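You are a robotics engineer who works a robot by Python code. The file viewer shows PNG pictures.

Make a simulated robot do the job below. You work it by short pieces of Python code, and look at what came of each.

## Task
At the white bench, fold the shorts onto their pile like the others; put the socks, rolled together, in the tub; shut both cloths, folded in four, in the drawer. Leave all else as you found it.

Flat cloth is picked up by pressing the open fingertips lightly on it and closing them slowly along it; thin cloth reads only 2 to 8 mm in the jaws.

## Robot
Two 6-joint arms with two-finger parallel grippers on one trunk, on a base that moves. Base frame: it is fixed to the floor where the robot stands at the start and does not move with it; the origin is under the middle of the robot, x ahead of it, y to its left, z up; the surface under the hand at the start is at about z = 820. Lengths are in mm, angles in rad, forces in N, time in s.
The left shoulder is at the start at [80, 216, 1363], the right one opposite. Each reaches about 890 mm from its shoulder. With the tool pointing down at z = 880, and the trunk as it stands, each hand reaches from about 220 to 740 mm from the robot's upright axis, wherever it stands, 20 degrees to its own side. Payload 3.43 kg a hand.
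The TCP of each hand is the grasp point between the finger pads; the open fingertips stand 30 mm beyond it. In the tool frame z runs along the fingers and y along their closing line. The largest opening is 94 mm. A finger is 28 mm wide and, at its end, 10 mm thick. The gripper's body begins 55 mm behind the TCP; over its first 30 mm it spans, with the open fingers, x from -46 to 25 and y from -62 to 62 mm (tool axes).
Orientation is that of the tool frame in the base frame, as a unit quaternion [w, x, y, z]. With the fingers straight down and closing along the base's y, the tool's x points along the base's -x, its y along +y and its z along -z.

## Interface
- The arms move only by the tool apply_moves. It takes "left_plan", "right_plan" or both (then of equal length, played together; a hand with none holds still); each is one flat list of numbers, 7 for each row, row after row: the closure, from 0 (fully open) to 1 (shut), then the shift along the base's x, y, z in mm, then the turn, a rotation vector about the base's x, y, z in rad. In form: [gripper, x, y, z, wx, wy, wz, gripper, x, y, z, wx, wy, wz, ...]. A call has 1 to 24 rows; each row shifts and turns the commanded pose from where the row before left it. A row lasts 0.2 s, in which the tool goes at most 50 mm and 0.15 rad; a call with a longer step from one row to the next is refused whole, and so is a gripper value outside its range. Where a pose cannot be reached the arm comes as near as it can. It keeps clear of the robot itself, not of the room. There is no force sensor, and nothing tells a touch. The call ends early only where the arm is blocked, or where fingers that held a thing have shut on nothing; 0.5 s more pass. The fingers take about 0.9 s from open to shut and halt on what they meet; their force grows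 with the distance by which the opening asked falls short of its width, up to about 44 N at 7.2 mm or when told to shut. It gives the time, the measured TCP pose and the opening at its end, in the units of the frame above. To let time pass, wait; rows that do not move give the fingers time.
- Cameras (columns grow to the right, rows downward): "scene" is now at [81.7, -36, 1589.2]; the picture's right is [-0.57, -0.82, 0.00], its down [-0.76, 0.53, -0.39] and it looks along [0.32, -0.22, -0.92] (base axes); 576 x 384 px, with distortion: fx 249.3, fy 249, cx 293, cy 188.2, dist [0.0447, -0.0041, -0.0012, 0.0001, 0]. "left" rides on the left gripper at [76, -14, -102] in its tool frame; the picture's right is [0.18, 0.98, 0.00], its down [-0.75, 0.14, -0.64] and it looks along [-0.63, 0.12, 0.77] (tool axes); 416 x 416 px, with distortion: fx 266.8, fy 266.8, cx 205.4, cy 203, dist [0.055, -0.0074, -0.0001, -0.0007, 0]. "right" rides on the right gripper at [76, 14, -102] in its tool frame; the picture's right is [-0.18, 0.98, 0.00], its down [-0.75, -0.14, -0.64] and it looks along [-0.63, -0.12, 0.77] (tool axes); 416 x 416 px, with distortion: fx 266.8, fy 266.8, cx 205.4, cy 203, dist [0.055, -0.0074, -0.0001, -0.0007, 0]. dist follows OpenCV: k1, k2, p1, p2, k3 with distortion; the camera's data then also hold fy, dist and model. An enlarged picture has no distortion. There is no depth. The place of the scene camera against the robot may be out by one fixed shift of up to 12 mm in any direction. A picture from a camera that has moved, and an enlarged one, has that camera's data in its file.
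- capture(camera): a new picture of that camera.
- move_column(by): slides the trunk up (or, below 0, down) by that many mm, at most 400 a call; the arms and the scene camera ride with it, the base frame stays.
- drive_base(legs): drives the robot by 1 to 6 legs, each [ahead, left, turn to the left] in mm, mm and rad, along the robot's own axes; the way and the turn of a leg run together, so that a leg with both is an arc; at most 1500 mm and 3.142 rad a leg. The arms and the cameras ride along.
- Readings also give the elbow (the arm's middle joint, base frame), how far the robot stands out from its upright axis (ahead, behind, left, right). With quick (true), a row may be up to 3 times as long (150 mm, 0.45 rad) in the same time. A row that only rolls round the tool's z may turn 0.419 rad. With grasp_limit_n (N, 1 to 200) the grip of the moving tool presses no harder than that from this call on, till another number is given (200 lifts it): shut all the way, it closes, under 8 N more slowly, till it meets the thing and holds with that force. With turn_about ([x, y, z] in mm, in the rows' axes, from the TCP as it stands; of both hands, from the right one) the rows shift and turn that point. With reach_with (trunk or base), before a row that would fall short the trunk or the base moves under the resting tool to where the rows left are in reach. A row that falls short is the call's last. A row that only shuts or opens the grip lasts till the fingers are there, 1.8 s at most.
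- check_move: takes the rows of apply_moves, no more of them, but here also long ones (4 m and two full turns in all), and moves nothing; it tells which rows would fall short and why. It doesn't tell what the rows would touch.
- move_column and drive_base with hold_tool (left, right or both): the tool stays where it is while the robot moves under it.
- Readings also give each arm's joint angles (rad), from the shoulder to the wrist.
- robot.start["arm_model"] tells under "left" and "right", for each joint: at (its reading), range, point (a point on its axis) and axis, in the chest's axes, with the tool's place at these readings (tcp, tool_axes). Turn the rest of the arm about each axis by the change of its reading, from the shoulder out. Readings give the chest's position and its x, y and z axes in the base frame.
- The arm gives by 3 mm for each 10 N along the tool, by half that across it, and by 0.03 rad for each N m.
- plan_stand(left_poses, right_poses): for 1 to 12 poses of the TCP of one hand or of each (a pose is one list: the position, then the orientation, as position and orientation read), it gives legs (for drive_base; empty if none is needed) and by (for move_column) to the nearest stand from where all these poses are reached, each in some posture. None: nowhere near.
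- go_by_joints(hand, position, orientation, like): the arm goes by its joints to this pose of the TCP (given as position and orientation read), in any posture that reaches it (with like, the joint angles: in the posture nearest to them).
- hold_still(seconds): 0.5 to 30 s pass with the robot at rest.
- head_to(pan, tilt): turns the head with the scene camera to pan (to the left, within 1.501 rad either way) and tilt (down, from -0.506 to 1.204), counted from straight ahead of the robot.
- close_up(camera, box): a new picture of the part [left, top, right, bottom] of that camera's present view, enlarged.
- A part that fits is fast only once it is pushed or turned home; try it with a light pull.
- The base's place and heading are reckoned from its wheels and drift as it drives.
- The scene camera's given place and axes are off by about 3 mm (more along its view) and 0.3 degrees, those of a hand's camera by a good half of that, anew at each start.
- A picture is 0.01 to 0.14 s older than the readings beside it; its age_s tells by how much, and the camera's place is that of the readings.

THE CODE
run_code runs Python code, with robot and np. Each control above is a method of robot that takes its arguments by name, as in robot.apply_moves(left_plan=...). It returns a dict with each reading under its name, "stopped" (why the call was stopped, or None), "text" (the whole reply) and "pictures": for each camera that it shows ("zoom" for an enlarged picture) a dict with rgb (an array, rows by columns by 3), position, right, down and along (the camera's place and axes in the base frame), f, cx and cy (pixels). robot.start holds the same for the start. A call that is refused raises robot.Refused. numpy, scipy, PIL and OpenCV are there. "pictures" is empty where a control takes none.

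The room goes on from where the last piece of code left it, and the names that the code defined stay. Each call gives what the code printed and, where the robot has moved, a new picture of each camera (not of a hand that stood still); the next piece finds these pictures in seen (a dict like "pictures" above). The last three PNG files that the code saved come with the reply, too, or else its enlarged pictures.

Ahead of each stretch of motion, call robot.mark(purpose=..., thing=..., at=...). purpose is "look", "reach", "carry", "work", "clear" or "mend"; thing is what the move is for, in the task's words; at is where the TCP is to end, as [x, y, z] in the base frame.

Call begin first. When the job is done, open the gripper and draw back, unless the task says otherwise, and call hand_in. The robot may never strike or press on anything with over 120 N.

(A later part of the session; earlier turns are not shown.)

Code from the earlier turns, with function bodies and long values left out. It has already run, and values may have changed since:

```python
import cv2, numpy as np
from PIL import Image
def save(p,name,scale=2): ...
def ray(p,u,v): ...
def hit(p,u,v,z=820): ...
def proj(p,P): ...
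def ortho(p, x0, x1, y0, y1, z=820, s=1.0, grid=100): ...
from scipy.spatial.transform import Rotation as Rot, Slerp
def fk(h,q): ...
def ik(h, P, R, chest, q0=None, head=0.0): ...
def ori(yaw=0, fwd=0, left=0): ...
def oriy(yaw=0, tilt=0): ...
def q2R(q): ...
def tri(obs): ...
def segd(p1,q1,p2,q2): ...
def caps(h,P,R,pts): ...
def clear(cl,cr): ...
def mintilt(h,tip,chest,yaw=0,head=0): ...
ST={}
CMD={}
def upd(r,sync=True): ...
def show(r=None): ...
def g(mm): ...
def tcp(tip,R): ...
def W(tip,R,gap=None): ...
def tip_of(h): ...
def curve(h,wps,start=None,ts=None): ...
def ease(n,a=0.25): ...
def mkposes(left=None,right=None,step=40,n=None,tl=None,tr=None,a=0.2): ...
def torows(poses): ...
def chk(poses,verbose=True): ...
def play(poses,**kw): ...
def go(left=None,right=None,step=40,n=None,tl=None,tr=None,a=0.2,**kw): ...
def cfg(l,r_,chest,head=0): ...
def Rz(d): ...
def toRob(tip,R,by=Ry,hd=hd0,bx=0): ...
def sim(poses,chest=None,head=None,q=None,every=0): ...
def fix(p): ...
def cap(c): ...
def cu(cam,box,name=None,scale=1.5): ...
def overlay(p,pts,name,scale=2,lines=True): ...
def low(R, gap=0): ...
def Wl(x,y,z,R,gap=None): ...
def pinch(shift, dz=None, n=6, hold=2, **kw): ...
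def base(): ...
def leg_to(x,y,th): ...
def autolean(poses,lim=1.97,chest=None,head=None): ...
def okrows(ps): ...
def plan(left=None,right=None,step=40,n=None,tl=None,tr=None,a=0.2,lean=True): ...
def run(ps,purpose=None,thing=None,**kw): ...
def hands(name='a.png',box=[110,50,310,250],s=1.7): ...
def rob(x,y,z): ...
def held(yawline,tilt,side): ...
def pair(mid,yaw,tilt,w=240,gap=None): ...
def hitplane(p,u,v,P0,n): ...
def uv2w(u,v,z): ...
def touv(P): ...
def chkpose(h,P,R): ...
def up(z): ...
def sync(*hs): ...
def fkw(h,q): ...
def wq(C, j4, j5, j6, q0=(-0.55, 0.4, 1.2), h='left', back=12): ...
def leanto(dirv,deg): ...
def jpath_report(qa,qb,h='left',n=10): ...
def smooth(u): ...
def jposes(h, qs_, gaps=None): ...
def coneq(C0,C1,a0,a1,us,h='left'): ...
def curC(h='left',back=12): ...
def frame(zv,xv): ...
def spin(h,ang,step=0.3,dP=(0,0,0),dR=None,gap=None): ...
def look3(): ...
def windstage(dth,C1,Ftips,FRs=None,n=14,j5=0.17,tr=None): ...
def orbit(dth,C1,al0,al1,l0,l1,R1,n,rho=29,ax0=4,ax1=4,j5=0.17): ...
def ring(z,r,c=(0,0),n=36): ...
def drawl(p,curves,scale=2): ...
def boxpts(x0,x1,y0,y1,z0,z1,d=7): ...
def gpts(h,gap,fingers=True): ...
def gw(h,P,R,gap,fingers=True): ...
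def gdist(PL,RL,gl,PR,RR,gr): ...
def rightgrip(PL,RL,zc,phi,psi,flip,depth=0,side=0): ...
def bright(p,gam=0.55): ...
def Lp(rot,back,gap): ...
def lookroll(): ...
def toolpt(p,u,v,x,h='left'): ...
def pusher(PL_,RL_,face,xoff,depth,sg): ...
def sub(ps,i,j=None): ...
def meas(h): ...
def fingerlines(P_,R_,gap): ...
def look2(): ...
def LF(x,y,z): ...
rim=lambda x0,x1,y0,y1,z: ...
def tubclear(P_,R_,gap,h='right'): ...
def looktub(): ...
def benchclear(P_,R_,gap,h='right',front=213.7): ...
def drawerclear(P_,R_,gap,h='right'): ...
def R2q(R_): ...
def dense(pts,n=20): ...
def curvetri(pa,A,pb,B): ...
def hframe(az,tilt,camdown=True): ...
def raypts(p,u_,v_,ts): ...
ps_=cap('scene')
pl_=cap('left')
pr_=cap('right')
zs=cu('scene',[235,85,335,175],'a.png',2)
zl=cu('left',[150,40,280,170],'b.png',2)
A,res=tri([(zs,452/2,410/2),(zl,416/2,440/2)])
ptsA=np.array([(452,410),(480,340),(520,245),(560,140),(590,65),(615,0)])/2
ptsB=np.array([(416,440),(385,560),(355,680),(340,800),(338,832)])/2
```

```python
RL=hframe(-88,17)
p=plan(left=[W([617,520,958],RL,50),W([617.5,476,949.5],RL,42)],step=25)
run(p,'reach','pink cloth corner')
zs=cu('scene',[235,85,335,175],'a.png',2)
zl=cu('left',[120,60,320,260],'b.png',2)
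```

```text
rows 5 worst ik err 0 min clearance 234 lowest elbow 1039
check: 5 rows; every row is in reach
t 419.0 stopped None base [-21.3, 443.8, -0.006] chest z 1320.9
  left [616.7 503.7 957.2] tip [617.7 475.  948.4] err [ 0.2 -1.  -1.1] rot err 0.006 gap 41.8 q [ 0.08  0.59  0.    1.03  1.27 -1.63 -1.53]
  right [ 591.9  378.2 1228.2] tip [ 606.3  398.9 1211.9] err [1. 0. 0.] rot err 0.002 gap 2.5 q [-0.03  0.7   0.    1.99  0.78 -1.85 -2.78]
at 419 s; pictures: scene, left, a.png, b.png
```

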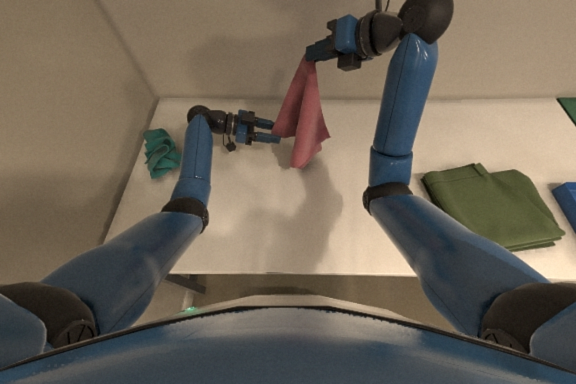

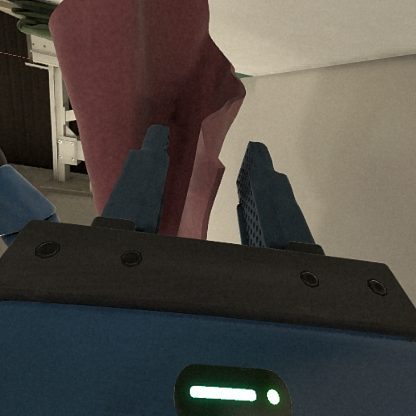

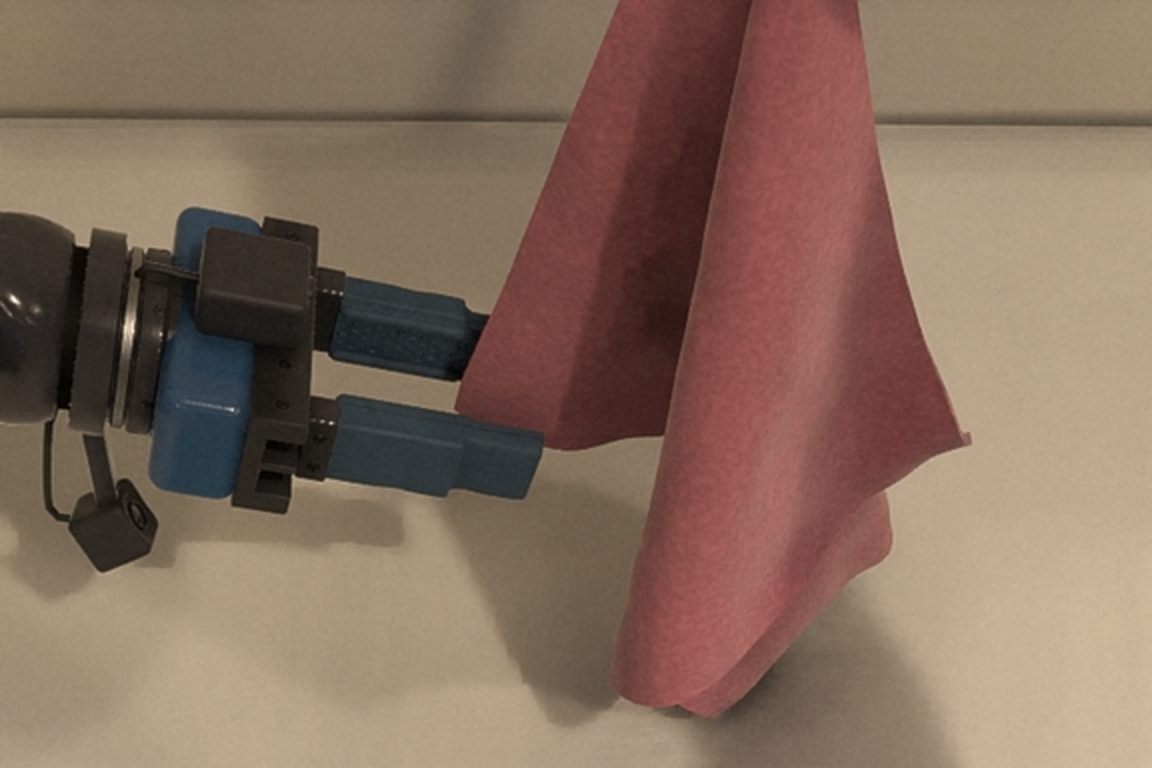

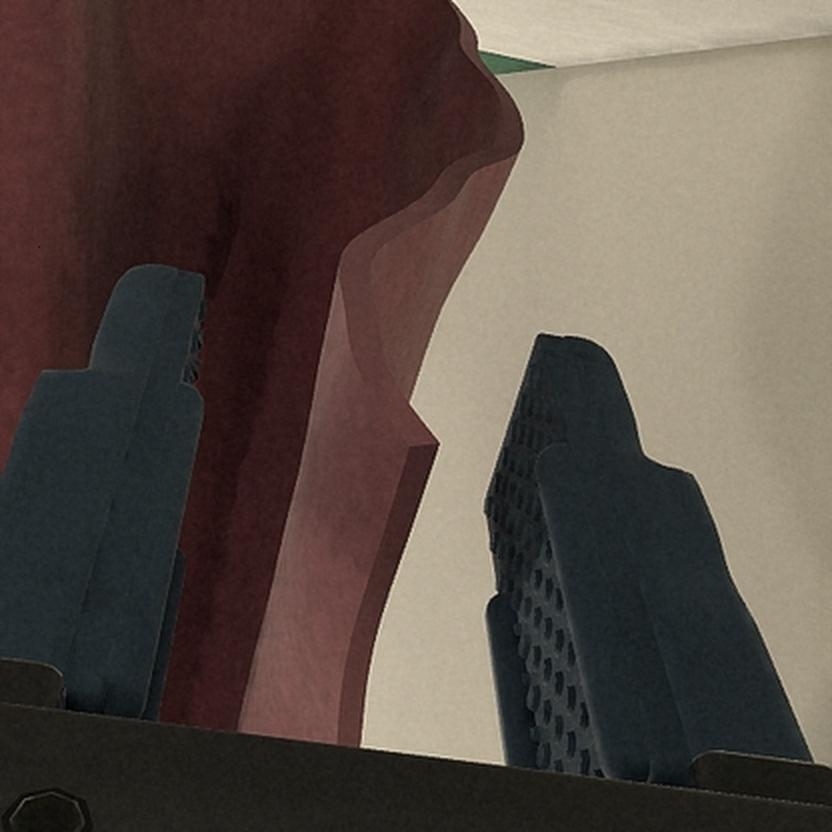

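```python
A,res=tri([(zs,455/2,410/2),(zl,424/2,444/2)]); print(A.round(1),res)
P,R=meas('left'); print('corner in tool',(R.T@(A-P)).round(1))
robot.mark(purpose='reach',thing='pink cloth corner',at=[617,504,957])
pinch({'left':[0,0,0]},n=4,hold=2); show()
zs=cu('scene',[235,85,335,175],'a.png',2)
zl=cu('left',[120,60,320,260],'b.png',2)
```

```text
[620.8 501.8 945. ] [1.194171539115406, 1.1941715391153325]
corner in tool [11.1  4.1  5.5]
t 426.0 stopped None base [-21.3, 443.8, -0.006] chest z 1320.9
  left [617.1 504.4 956.8] tip [618.  475.7 948. ] err [ 0.6 -0.3 -1.5] rot err 0.008 gap 6.5 q [ 0.09  0.59  0.    1.03  1.27 -1.63 -1.53]
  right [ 591.8  378.3 1228.2] tip [ 606.2  399.  1211.9] err [0.9 0.1 0. ] rot err 0.002 gap 2.5 q [-0.03  0.7   0.    1.99  0.78 -1.85 -2.78]
at 426 s; pictures: scene, left, a.png, b.png
```

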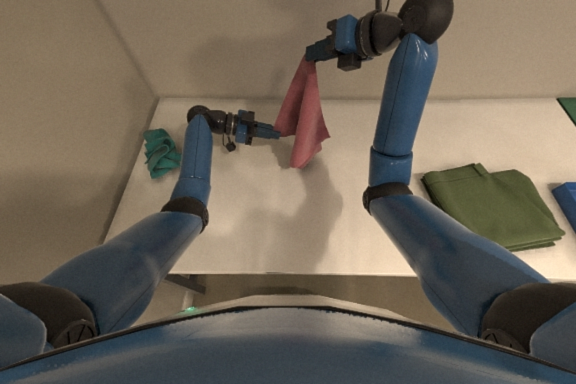

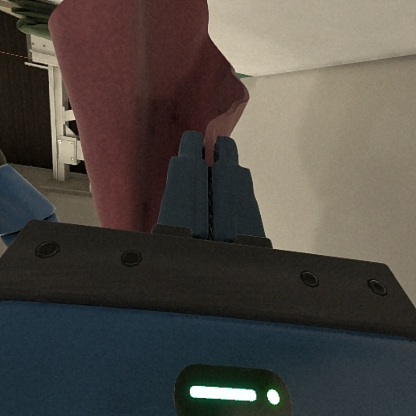

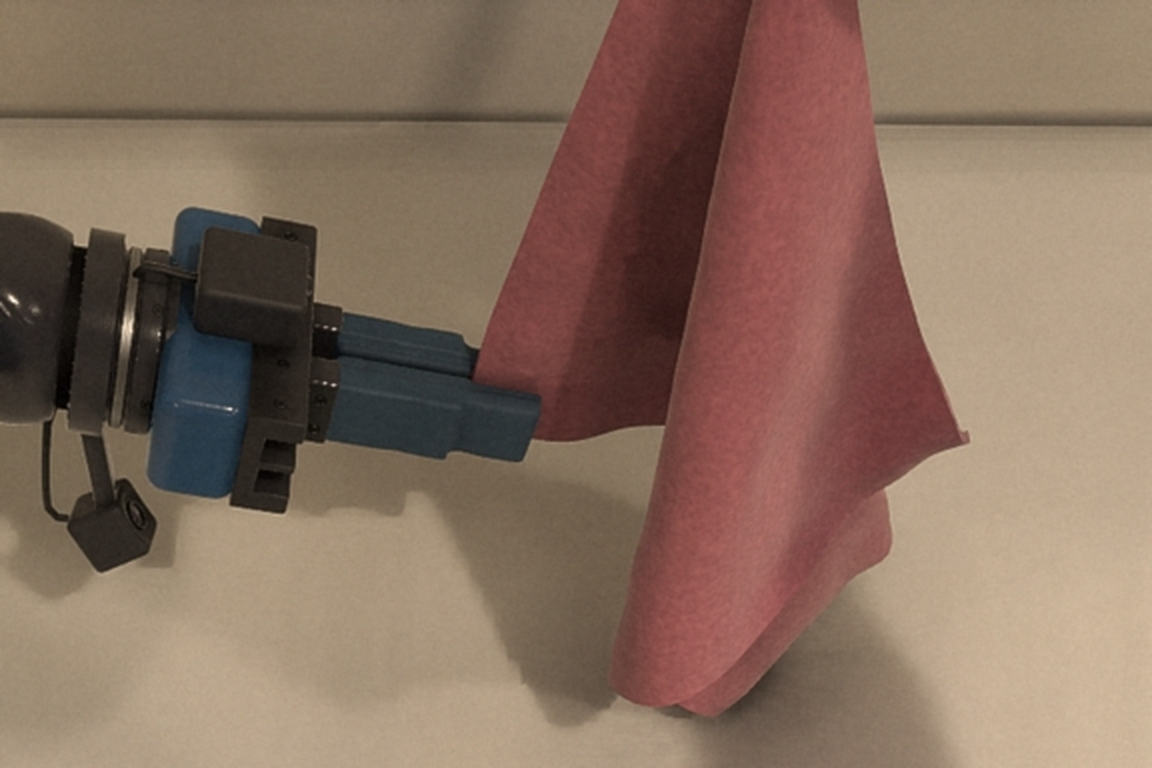

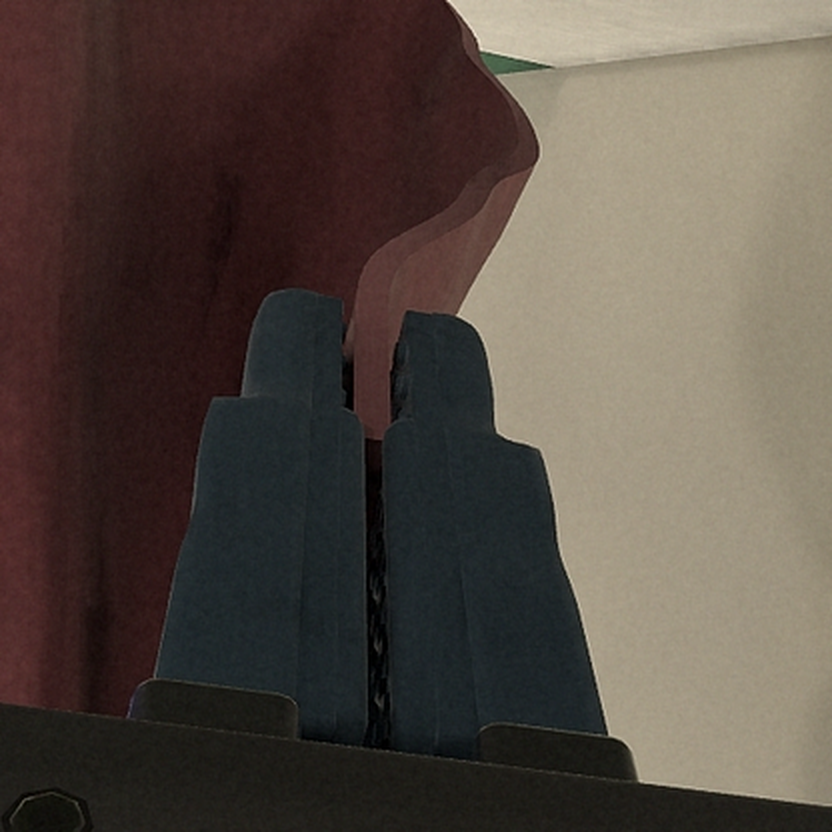

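```python
from scipy.spatial.transform import Slerp
def slerp(Ra,Rb,t): return Slerp([0,1],Rot.from_matrix([Ra,Rb]))(t).as_matrix()
def spread(midF,wF,RLf,RRf,wmid=None,k=4,midlift=0):
    tl,tr=tip_of('left'),tip_of('right'); m0=(tl+tr)/2; d0=tl-tr; w0=np.linalg.norm(d0); d0/=w0
    d1=np.array([0,1.,0]); ang=np.arccos(d0@d1); wl=[];wr=[]
    for i in range(1,k+1):
        t=i/k; d=(np.sin((1-t)*ang)*d0+np.sin(t*ang)*d1)/np.sin(ang)
        w=wF if i==k else (wmid or min(w0,wF)-10)
        m=m0+(np.array(midF)-m0)*t+up(midlift*np.sin(np.pi*t))
        wl.append(W(m+d*w/2,slerp(CMD['left'][1],RLf,t))); wr.append(W(m-d*w/2,slerp(CMD['right'][1],RRf,t)))
    return wl,wr
wl,wr=spread([600,445,1140],266,ori(-90,44),ori(90,44),wmid=258,midlift=10)
p=plan(left=wl,right=wr,step=30)
sim(p,every=2); chk(p)
for i in range(0,len(p['left']),2):
    a=p['left'][i];b=p['right'][i]; ta=a[0]+30*a[1][:,2]; tb=b[0]+30*b[1][:,2]
    print(i,ta.round(),tb.round(),round(np.linalg.norm(ta-tb)))
```

```text
0 [0.0, 0.0] 234 [ 0.09  0.58  1.05  1.27 -1.63 -1.53] [-0.03  0.7   1.99  0.78 -1.85 -2.77]
2 [0.0, 0.0] 230 [ 0.09  0.55  1.18  1.21 -1.64 -1.47] [-0.03  0.69  2.03  0.74 -1.84 -2.69]
4 [0.0, 0.0] 224 [ 0.1   0.51  1.38  1.1  -1.66 -1.39] [-0.03  0.66  2.09  0.67 -1.84 -2.55]
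6 [0.0, 0.0] 221 [ 0.1   0.49  1.56  0.96 -1.71 -1.32] [-0.03  0.63  2.14  0.57 -1.84 -2.4 ]
8 [0.0, 0.0] 220 [ 0.09  0.48  1.72  0.82 -1.76 -1.28] [-0.05  0.61  2.19  0.46 -1.85 -2.25]
10 [0.0, 0.0] 220 [ 0.06  0.49  1.85  0.67 -1.81 -1.27] [-0.07  0.6   2.22  0.35 -1.87 -2.1 ]
12 [0.0, 0.0] 219 [ 0.02  0.5   1.96  0.51 -1.87 -1.27] [-0.11  0.58  2.23  0.22 -1.89 -1.96]
14 [0.0, 0.0] 209 [-0.03  0.51  2.04  0.34 -1.92 -1.31] [-0.14  0.57  2.23  0.1  -1.91 -1.82]
16 [0.0, 0.0] 193 [-0.09  0.53  2.11  0.14 -1.96 -1.37] [-0.18  0.56  2.21 -0.02 -1.93 -1.68]
18 [0.0, 0.0] 182 [-0.16  0.53  2.17 -0.04 -1.94 -1.44] [-0.22  0.56  2.18 -0.12 -1.95 -1.55]
20 [0.0, 0.0] 177 [-0.19  0.54  2.19 -0.14 -1.94 -1.47] [-0.23  0.56  2.16 -0.16 -1.96 -1.48]
21 [0.0, 0.0] 176 [-0.2   0.56  2.18 -0.15 -1.97 -1.48] [-0.23  0.56  2.16 -0.17 -1.96 -1.47]
rows 22 worst ik err 0 min clearance 176 lowest elbow 1018
check: 22 rows; every row is in reach
0 [617. 477. 951.] [ 605.  398. 1212.] 273
2 [617. 485. 961.] [ 605.  391. 1212.] 269
4 [615. 500. 980.] [ 604.  377. 1210.] 262
6 [ 613.  516. 1001.] [ 603.  363. 1208.] 258
8 [ 611.  531. 1022.] [ 603.  349. 1204.] 257
10 [ 609.  544. 1043.] [ 602.  338. 1198.] 258
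12 [ 607.  555. 1065.] [ 602.  329. 1188.] 258
14 [ 605.  564. 1087.] [ 601.  322. 1176.] 258
16 [ 603.  571. 1109.] [ 601.  317. 1162.] 260
18 [ 601.  576. 1129.] [ 600.  313. 1148.] 263
20 [ 600.  578. 1139.] [ 600.  312. 1141.] 266
at 426 s; pictures: scene
```

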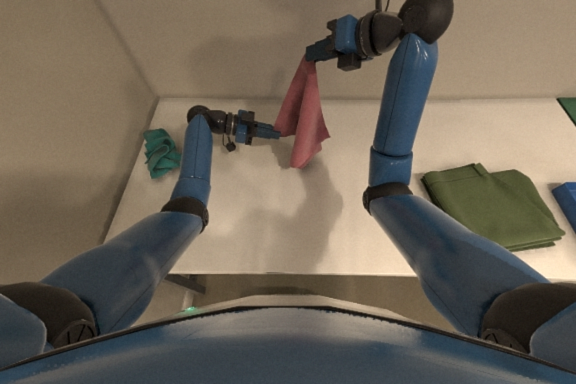

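```python
run(p,'work','pink cloth')
zs=cu('scene',[200,20,380,170],'a.png',2)
```

```text
rows 22 worst ik err 0 min clearance 176 lowest elbow 1018
check: 22 rows; every row is in reach
t 430.9 stopped None base [-21.3, 443.8, -0.006] chest z 1320.9
  left [ 580.1  577.6 1160.5] tip [ 600.9  577.8 1138.9] err [ 0.9 -0.4 -1.1] rot err 0.007 gap 6.3 q [-0.2   0.56  0.    2.17 -0.16 -1.97 -1.48]
  right [ 579.7  312.2 1160.5] tip [ 600.5  312.  1138.9] err [ 0.5  0.2 -1.1] rot err 0.006 gap 2.5 q [-0.24  0.56  0.    2.16 -0.18 -1.96 -1.48]
at 431 s; pictures: scene, right, left, a.png
```

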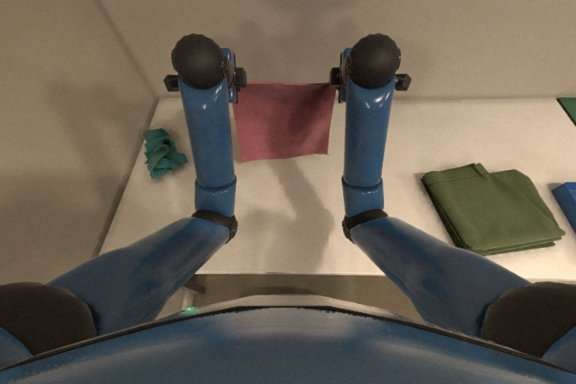

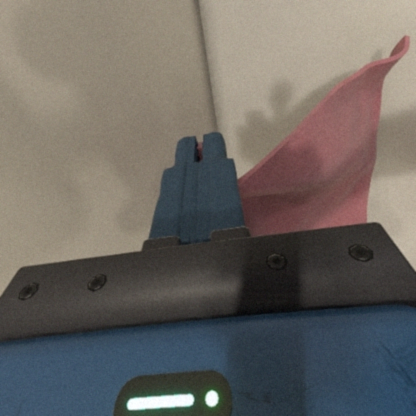

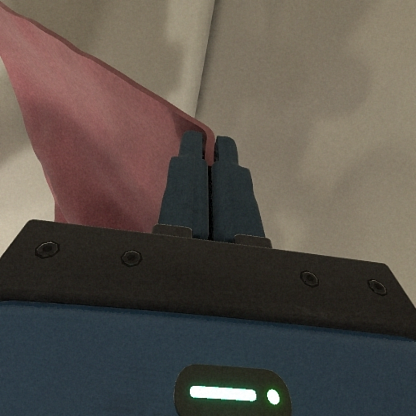

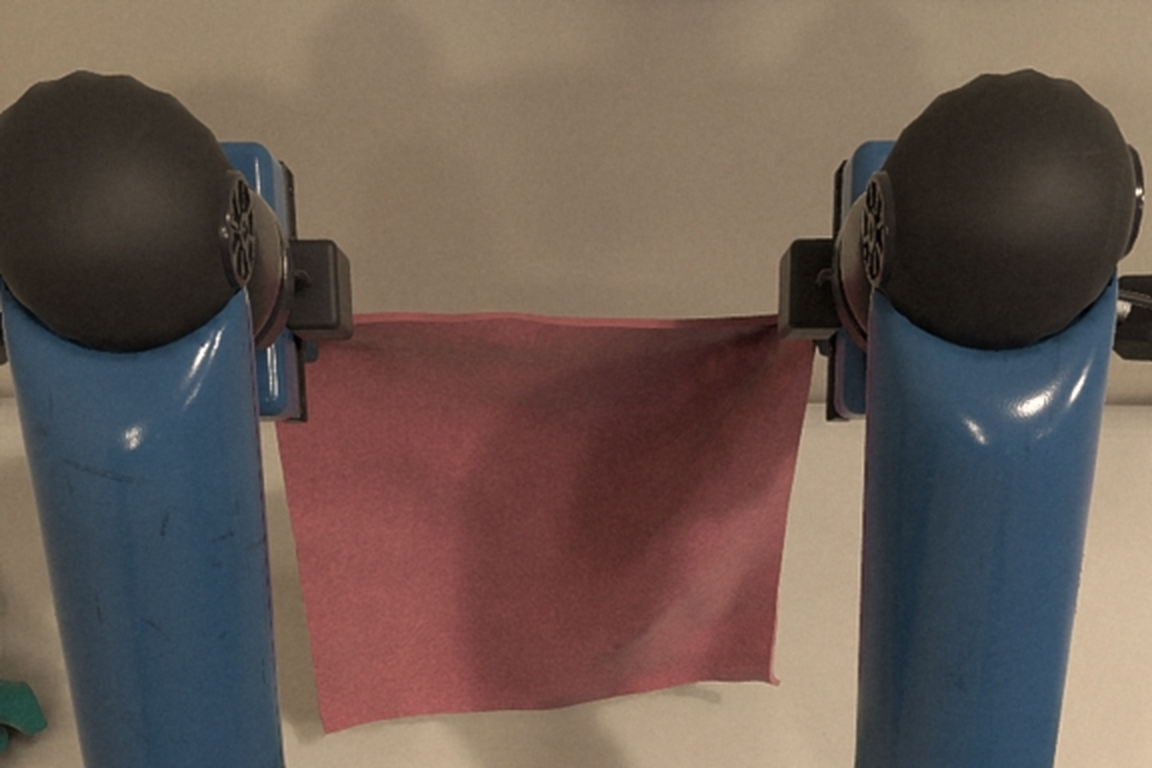

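```python
zs=cu('scene',[200,20,380,170],'a.png',2)
pl_=cap('left'); pr_=cap('right'); save(pl_,'b.png',2); save(pr_,'c.png',2)
```

```text
at 432 s; pictures: a.png, b.png, c.png
```

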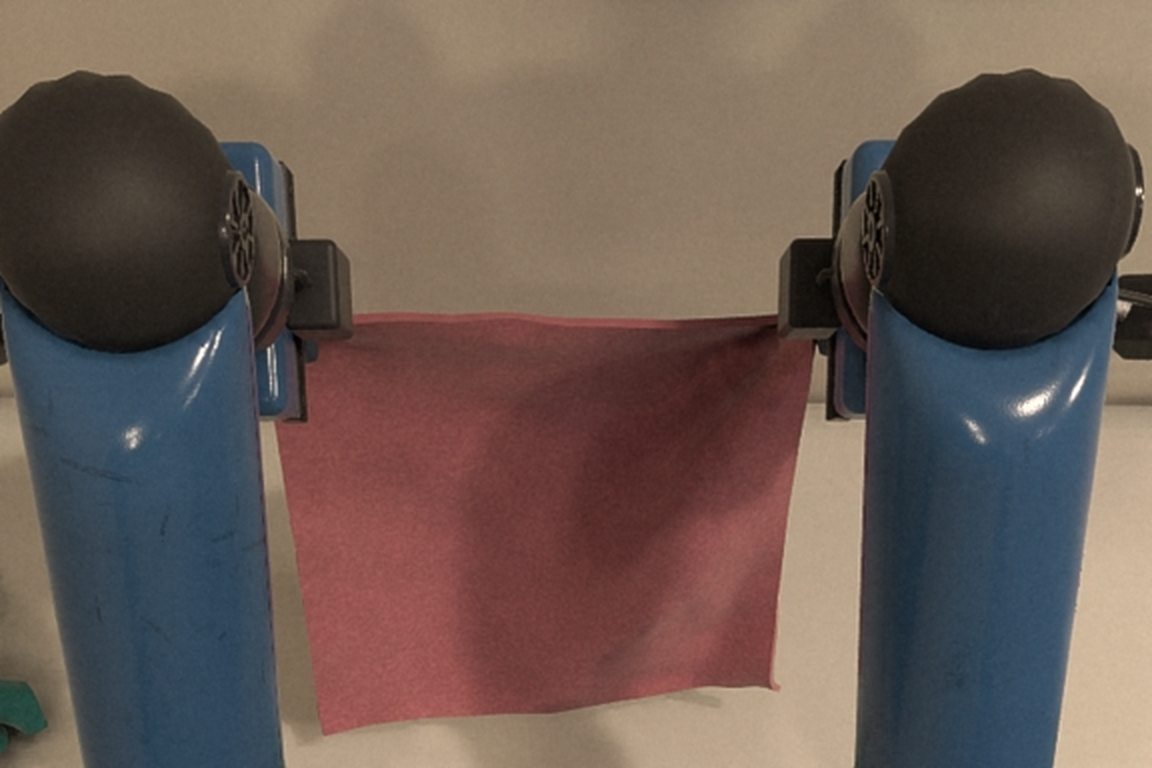

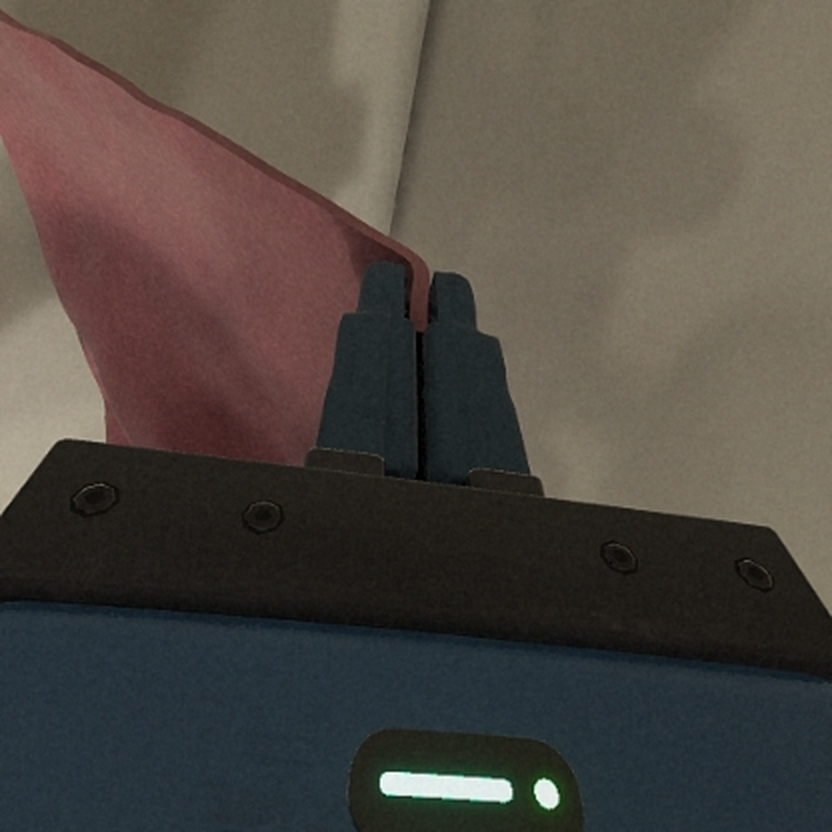

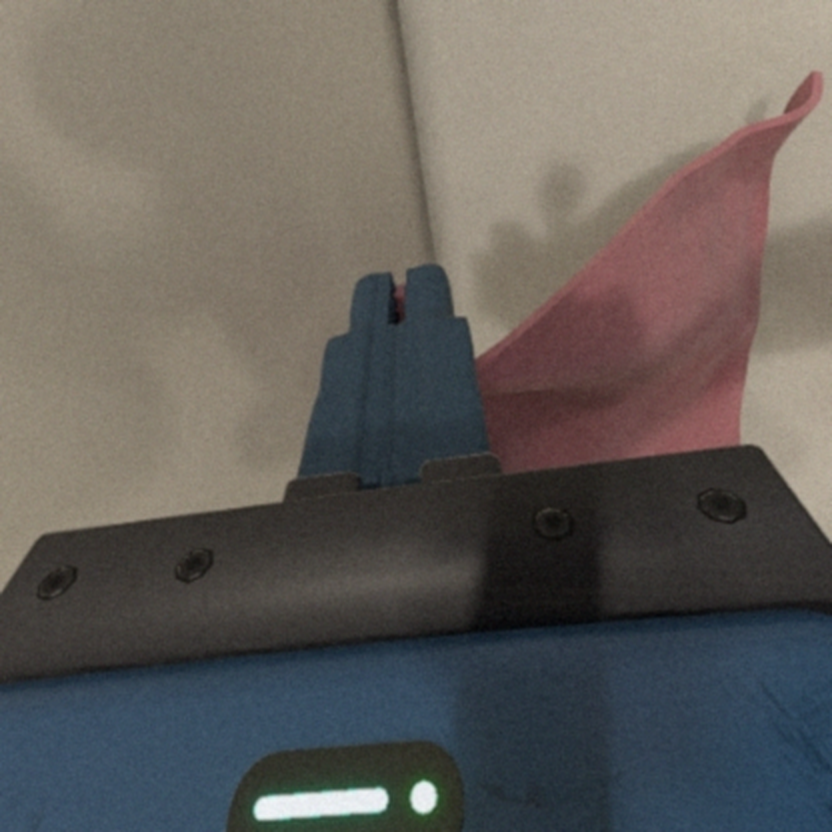

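```python
C,res=tri([(zs,779/2,690/2),(pr_,817/2,74/2)]); print('C',C.round(1),res)
for x in (570,590,610):
    o,r=ray(zs,323/2,735/2); print('B if x=',x,(o+r*(x-o[0])/r[0]).round())
    o,r=ray(zs,550/2,712/2); print('  mid',(o+r*(x-o[0])/r[0]).round())
    o,r=ray(zs,550/2,320/2); print('  topmid',(o+r*(x-o[0])/r[0]).round())
zr=cu('right',[150,100,290,240],'a.png',2)
P,R=meas('right'); Image.fromarray(drawl(zr,fingerlines(P,R,2.5))).save('a.png')
```

```text
C [575.3 314.2 889.9] [2.0749561527937757, 2.0749561527936073]
B if x= 570 [570. 608. 847.]
  mid [570. 458. 872.]
  topmid [ 570.  450. 1165.]
B if x= 590 [590. 615. 819.]
  mid [590. 459. 845.]
  topmid [ 590.  450. 1150.]
B if x= 610 [610. 622. 791.]
  mid [610. 460. 818.]
  topmid [ 610.  451. 1134.]
at 432 s; pictures: a.png
```

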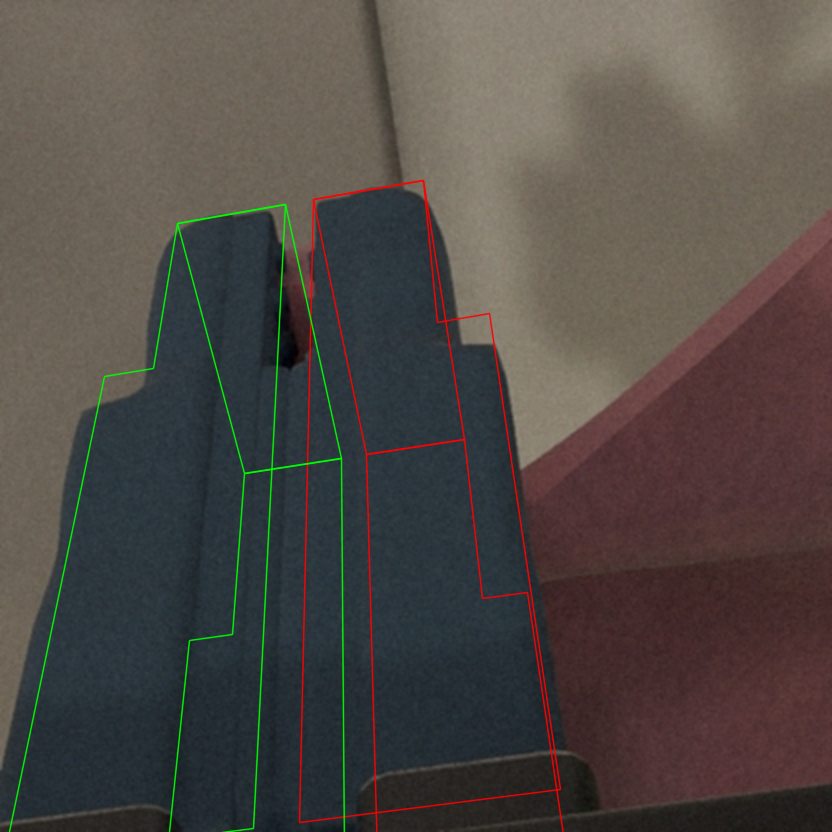

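```python
def cs(o): 
    for X,r in o: print(X.round(),round(r[0],1))
print('left edge')
cs(curvetri(pl_,np.array([(400,252),(300,190),(200,128),(100,72),(5,18)])/2,zs,np.array([(270,330),(277,425),(290,520),(305,620),(323,735)])/2))
print('lower edge, left cam')
cs(curvetri(pl_,np.array([(2,135),(40,250),(75,330),(105,410)])/2,zs,np.array([(323,735),(400,722),(480,714),(550,712),(650,697),(720,686),(779,690)])/2))
print('lower edge, right cam')
cs(curvetri(pr_,np.array([(775,160),(765,230),(758,320),(743,400),(740,440)])/2,zs,np.array([(323,735),(400,722),(480,714),(550,712),(650,697),(720,686),(779,690)])/2))
print('right edge')
cs(curvetri(pr_,np.array([(480,358),(560,290),(620,232),(680,172),(740,132),(790,115)])/2,zs,np.array([(815,340),(800,430),(788,520),(777,600),(773,660),(779,690)])/2))
```

```text
left edge
[ 609.  588. 1122.] 0.5
[ 601.  592. 1084.] 0.5
[ 594.  596. 1037.] 0.2
[584. 598. 983.] 0.5
[574. 601. 925.] 0.4
lower edge, left cam
[576. 537. 856.] 0.0
[578. 475. 861.] 0.2
[585. 417. 863.] 0.4
[589. 350. 874.] 0.2
lower edge, right cam
[591. 361. 868.] 0.3
[588. 403. 862.] 0.2
[579. 466. 859.] 0.2
[576. 537. 856.] 0.1
[572. 580. 852.] 0.1
right edge
[ 584.  327. 1130.] 0.1
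[ 584.  326. 1089.] 0.4
[ 586.  325. 1047.] 0.3
[589. 322. 996.] 0.1
[584. 321. 951.] 0.0
[573. 321. 930.] 0.1
at 432 s; pictures: none, as the robot has not moved
```

```python
chest=np.array(ST['chest position']); hd=base()[2]
def pin2(c,psi,w=126,out=4,fwd=0,z=821,gap=44):
    d=Rz(psi)@np.array([0,w/2,0]); c=np.array([c[0],c[1],0.])
    RL=Rz(psi)@ori(-90,fwd,-out); RR=Rz(psi)@ori(90,fwd,out)
    return W(c+d+up(z+low(RL,gap)),RL,gap),W(c-d+up(z+low(RR,gap)),RR,gap)
for c in ([500,445],[500,380],[560,445]):
  for psi in (0,-30,-45,-60,-75,-90):
    l,r_=pin2(c,psi); print(c,psi,round(gdist(l[0],l[1],44,r_[0],r_[1],44)),end=' '); cfg(l,r_,chest,hd)
```

```text
[500, 445] 0 30 left 0.0 [-0.29  0.31  1.6   0.07 -1.88 -1.26] right 0.0 [-0.32  0.32  1.58  0.07 -1.88 -1.24] clear 50
[500, 445] -30 30 left 0.0 [-0.28  0.42  1.42  0.07 -1.86 -1.79] right 0.0 [-0.37  0.23  1.71  0.05 -1.88 -0.67] clear 50
[500, 445] -45 30 left 0.0 [-0.3   0.48  1.33  0.06 -1.84 -2.04] right 0.0 [-0.41  0.2   1.75  0.03 -1.88 -0.37] clear 50
[500, 445] -60 30 left 0.0 [-0.32  0.54  1.24  0.05 -1.82 -2.28] right 0.0 [-0.46  0.19  1.76  0.01 -1.88 -0.07] clear 29
[500, 445] -75 30 left 0.0 [-0.35  0.58  1.16  0.04 -1.8  -2.52] right 0.0 [-0.51  0.2   1.76 -0.02 -1.88  0.23] clear 2
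[500, 445] -90 30 left 0.0 [-0.38  0.62  1.1   0.03 -1.78 -2.75] right 0.0 [-0.55  0.22  1.73 -0.04 -1.88  0.53] clear -30
[500, 380] 0 30 left 0.0 [-0.42  0.37  1.5   0.07 -1.84 -1.13] right 0.0 [-0.18  0.28  1.64  0.07 -1.91 -1.38] clear 50
[500, 380] -30 30 left 0.0 [-0.4   0.49  1.31  0.07 -1.81 -1.67] right 0.0 [-0.22  0.18  1.77  0.06 -1.91 -0.82] clear 50
[500, 380] -45 30 left 0.0 [-0.41  0.55  1.21  0.07 -1.79 -1.92] right 0.0 [-0.26  0.15  1.82  0.04 -1.91 -0.52] clear 50
[500, 380] -60 30 left 0.0 [-0.43  0.62  1.1   0.06 -1.76 -2.17] right 0.0 [-0.31  0.13  1.84  0.02 -1.9  -0.22] clear 40
[500, 380] -75 30 left 0.0 [-0.45  0.67  1.    0.05 -1.72 -2.41] right 0.0 [-0.36  0.12  1.85 -0.01 -1.9   0.09] clear 15
[500, 380] -90 30 left 0.0 [-0.48  0.72  0.91  0.03 -1.69 -2.65] right 0.0 [-0.41  0.14  1.83 -0.03 -1.91  0.4 ] clear -15
[560, 445] 0 30 left 0.0 [-0.25  0.47  1.34  0.07 -1.8  -1.3 ] right 0.0 [-0.28  0.49  1.32  0.07 -1.79 -1.28] clear 50
[560, 445] -30 30 left 0.0 [-0.25  0.61  1.12  0.07 -1.74 -1.82] right 0.0 [-0.32  0.39  1.48  0.05 -1.81 -0.72] clear 50
[560, 445] -45 30 left 0.0 [-0.27  0.68  0.99  0.06 -1.7  -2.08] right 0.0 [-0.36  0.35  1.53  0.03 -1.82 -0.42] clear 49
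[560, 445] -60 30 left 0.0 [-0.29  0.75  0.86  0.05 -1.66 -2.32] right 0.0 [-0.4   0.34  1.55  0.01 -1.82 -0.13] clear 26
[560, 445] -75 30 left 0.0 [-0.31  0.81  0.74  0.04 -1.61 -2.56] right 0.0 [-0.45  0.34  1.55 -0.01 -1.82  0.17] clear 0
[560, 445] -90 30 left 0.0 [-0.34  0.87  0.63  0.02 -1.57 -2.79] right 0.0 [-0.49  0.36  1.52 -0.03 -1.82  0.47] clear -29
at 432 s; pictures: none, as the robot has not moved
```

```python
cP=np.array([535,425,0.]); psi1=30; f1=Rz(psi1)@np.array([1,0,0.])
def S(s,z,tilt,w=268,gap=None,c=None,psi=None):
    c=cP if c is None else c; psi=psi1 if psi is None else psi
    return pair(c+Rz(psi)@np.array([s,0,0.])+up(z),psi,tilt,w,gap)
def pl2(ws,**kw): return plan(left=[w[0] for w in ws],right=[w[1] for w in ws],**kw)
ws=[pair([540,420,1142],15,55,266),S(-75,1130,66),S(-90,1095,68),S(-40,1050,56),S(30,1005,44),S(90,975,38)]
p=pl2(ws,step=30); q_=sim(p,every=2); chk(p)
for s,z,t in((-51,835,60),(-51,835,50),(20,925,50)): cfg(*S(s,z,t),chest,hd)
```

```text
0 [0.0, 0.0] 176 [-0.21  0.55  2.19 -0.17 -1.97 -1.48] [-0.23  0.56  2.17 -0.16 -1.96 -1.48]
2 [0.0, 0.0] 175 [-0.29  0.48  2.29 -0.31 -1.96 -1.43] [-0.19  0.51  2.23 -0.07 -1.91 -1.53]
4 [0.0, 0.0] 174 [-0.49  0.37  2.42 -0.6  -1.93 -1.33] [-0.09  0.41  2.33  0.12 -1.82 -1.62]
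6 [0.0, 0.0] 170 [-0.75  0.27  2.48 -0.97 -1.9  -1.2 ] [ 0.04  0.31  2.4   0.36 -1.7  -1.74]
8 [0.0, 0.0] 123 [-1.    0.2   2.42 -1.29 -1.92 -1.02] [ 0.19  0.19  2.42  0.64 -1.58 -1.91]
10 [0.0, 0.0] 105 [-1.07  0.09  2.35 -1.31 -1.9  -0.82] [ 0.22  0.06  2.38  0.67 -1.47 -2.03]
12 [0.0, 0.0] 150 [-0.84  0.1   2.33 -1.02 -1.9  -0.83] [ 0.08  0.19  2.21  0.49 -1.54 -1.97]
14 [0.0, 0.0] 155 [-0.62  0.14  2.25 -0.78 -1.87 -0.86] [-0.02  0.31  2.    0.36 -1.57 -1.94]
16 [0.0, 0.0] 159 [-0.46  0.2   2.14 -0.6  -1.84 -0.9 ] [-0.09  0.43  1.77  0.28 -1.54 -1.92]
18 [0.0, 0.0] 160 [-0.38  0.24  2.06 -0.53 -1.81 -0.92] [-0.12  0.5   1.64  0.25 -1.51 -1.92]
19 [0.0, 0.0] 160 [-0.37  0.24  2.05 -0.52 -1.81 -0.92] [-0.12  0.51  1.62  0.25 -1.51 -1.92]
rows 20 worst ik err 0 min clearance 105 lowest elbow 962
check: 20 rows; left hand would fall short: row 10, 11 (row 10: the arm would meet the robot's body; short by 24.0 mm and 0.035 rad; another posture of the arm reaches the last pose; with reach_with the robot looks for a place from which the rows are in reach)
left 0.0 [-0.91 -0.14  1.81 -1.04 -1.51 -0.15] right 0.0 [ 0.13 -0.09  1.76  0.75 -0.89 -2.47] clear 123
left 0.0 [-0.84 -0.13  1.9  -0.85 -1.55 -0.29] right 0.0 [ 0.09 -0.03  1.81  0.53 -1.07 -2.27] clear 130
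left 0.0 [-0.62 -0.01  2.07 -0.78 -1.6  -0.63] right 0.0 [-0.02  0.18  1.84  0.41 -1.24 -2.06] clear 148
at 432 s; pictures: scene
```

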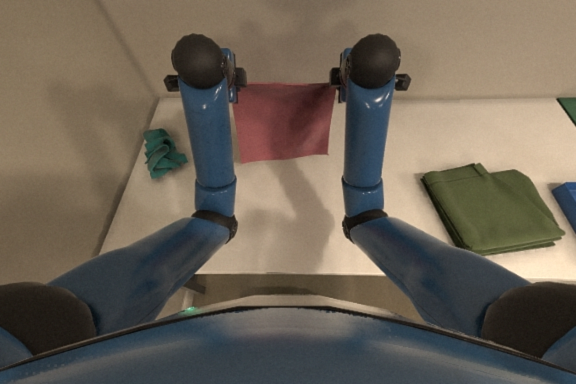

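```python
cP=np.array([565,485,0.]); psi1=32
ws=[pair([550,445,1142],16,54,266),S(-60,1128,62),S(-78,1095,63),S(-35,1052,54),S(30,1005,44),S(88,975,40)]
p=pl2(ws,step=30); q_=sim(p,every=2); chk(p)
for s,z,t in((-51,835,60),(-51,835,50),(20,925,50)): cfg(*S(s,z,t),chest,hd)
l,r_=pin2(cP,psi1-90); cfg(l,r_,chest,hd)
for z,fw in((900,10),(960,20),(1010,28)):
    l,r_=pin2(cP,-40,z=z,fwd=fw); cfg(l,r_,chest,hd)
```

```text
0 [0.0, 0.0] 176 [-0.21  0.53  2.21 -0.17 -1.94 -1.47] [-0.23  0.56  2.17 -0.16 -1.96 -1.48]
2 [0.0, 0.0] 175 [-0.27  0.48  2.29 -0.3  -1.97 -1.43] [-0.2   0.51  2.22 -0.07 -1.91 -1.52]
4 [0.0, 0.0] 175 [-0.42  0.37  2.43 -0.56 -1.94 -1.35] [-0.14  0.44  2.29  0.09 -1.81 -1.62]
6 [0.0, 0.0] 171 [-0.61  0.28  2.49 -0.87 -1.91 -1.24] [-0.08  0.38  2.29  0.29 -1.69 -1.72]
8 [0.0, 0.0] 163 [-0.77  0.19  2.47 -1.14 -1.89 -1.07] [-0.02  0.31  2.26  0.48 -1.56 -1.85]
10 [0.0, 0.0] 159 [-0.76  0.08  2.42 -1.05 -1.86 -0.92] [-0.02  0.23  2.22  0.46 -1.49 -1.91]
12 [0.0, 0.0] 161 [-0.54  0.11  2.33 -0.8  -1.83 -0.93] [-0.11  0.34  1.99  0.35 -1.5  -1.9 ]
14 [0.0, 0.0] 163 [-0.37  0.17  2.2  -0.61 -1.8  -0.96] [-0.17  0.47  1.74  0.27 -1.49 -1.89]
16 [0.0, 0.0] 164 [-0.26  0.22  2.08 -0.51 -1.74 -0.98] [-0.21  0.56  1.52  0.23 -1.41 -1.88]
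18 [0.0, 0.0] 164 [-0.23  0.24  2.03 -0.48 -1.72 -0.99] [-0.22  0.6   1.44  0.22 -1.38 -1.88]
rows 19 worst ik err 0 min clearance 159 lowest elbow 963
check: 19 rows; every row is in reach
left 0.0 [-0.72 -0.18  1.85 -1.01 -1.38 -0.23] right 0.0 [-0.04  0.01  1.65  0.65 -0.8  -2.34] clear 142
left 0.0 [-0.64 -0.16  1.94 -0.81 -1.44 -0.39] right 0.0 [-0.07  0.07  1.69  0.45 -1.   -2.16] clear 146
left 0.0 [-0.44 -0.01  2.08 -0.7  -1.51 -0.73] right 0.0 [-0.14  0.29  1.69  0.35 -1.17 -1.99] clear 157
left 0.0 [-0.22  0.72  0.92  0.05 -1.69 -2.36] right 0.0 [-0.47  0.4   1.46  0.01 -1.79 -0.1 ] clear 22
left 0.0 [-0.15  0.57  1.44  0.16 -1.89 -2.05] right 0.0 [-0.5   0.44  1.66 -0.15 -1.96 -0.45] clear 47
left 0.0 [-0.11  0.54  1.67  0.26 -1.94 -2.02] right 10.7 [-0.58  0.45  1.8  -0.36 -2.01 -0.5 ] clear 48
left 0.0 [-0.08  0.55  1.81  0.36 -1.96 -1.98] right 20.8 [-0.64  0.48  1.88 -0.55 -2.01 -0.57] clear 48
at 432 s; pictures: scene
```

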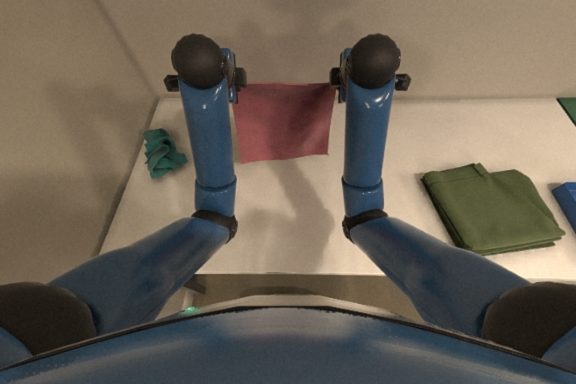

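```python
p2=pl2(ws+[S(30,935,46),S(-25,880,54),S(-51,836,58)],step=30); chk(p2)
p=pl2(ws,step=22)
run(p,'work','pink cloth, first fold')
zs=cu('scene',[200,70,380,220],'a.png',2)
```

```text
check: 28 rows; every row is in reach
rows 26 worst ik err 0 min clearance 158 lowest elbow 963
check: 26 rows; every row is in reach
t 438.8 stopped None base [-21.3, 443.8, -0.006] chest z 1320.9
  left [552.5 634.7 996.6] tip [568.9 645.  973.7] err [ 0.2 -0.4 -1.4] rot err 0.005 gap 5.2 q [-0.23  0.24  0.    2.03 -0.49 -1.72 -0.98]
  right [694.7 408.3 997.1] tip [711.2 418.3 974.1] err [ 0.4  0.5 -0.9] rot err 0.008 gap 2.5 q [-0.22  0.6   0.    1.44  0.22 -1.38 -1.88]
at 439 s; pictures: scene, right, left, a.png
```

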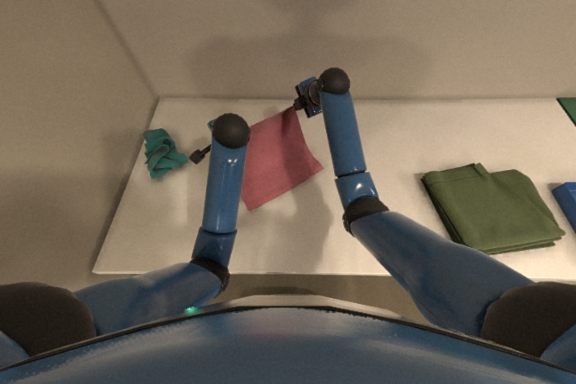

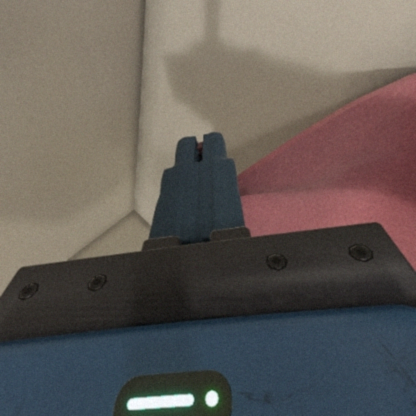

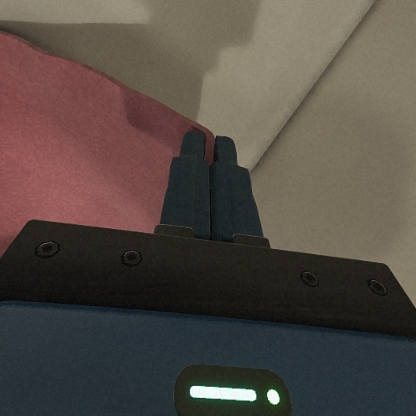

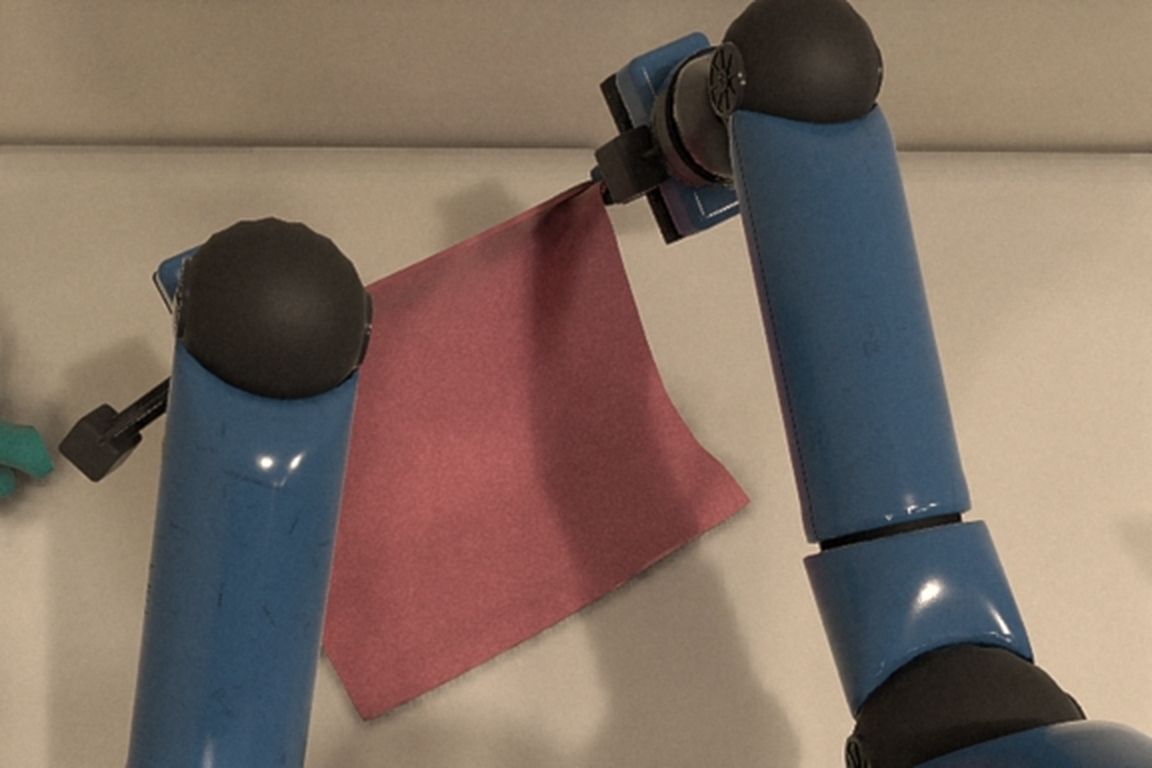

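```python
B=hit(zs,366/2,721/2,823); C=hit(zs,750/2,502/2,823); print(B.round(1),C.round(1),np.linalg.norm(B-C), np.degrees(np.arctan2(*(B-C)[[0,1]]*[-1,1])))
for u,v in((322,650),(725,465),(700,443),(665,392),(560,620)): print(hit(zs,u/2,v/2,823).round())
z2=cu('scene',[272,85,322,130],'a.png',2)
zr=cu('right',[150,90,330,270],'b.png',2)
```

```text
[404.1 570.8 823. ] [566.7 322.8 823. ] 296.57003661146337 33.255799149139854
[454. 603. 823.]
[598. 338. 823.]
[617. 355. 823.]
[662. 378. 823.]
[475. 452. 823.]
at 439 s; pictures: a.png, b.png
```

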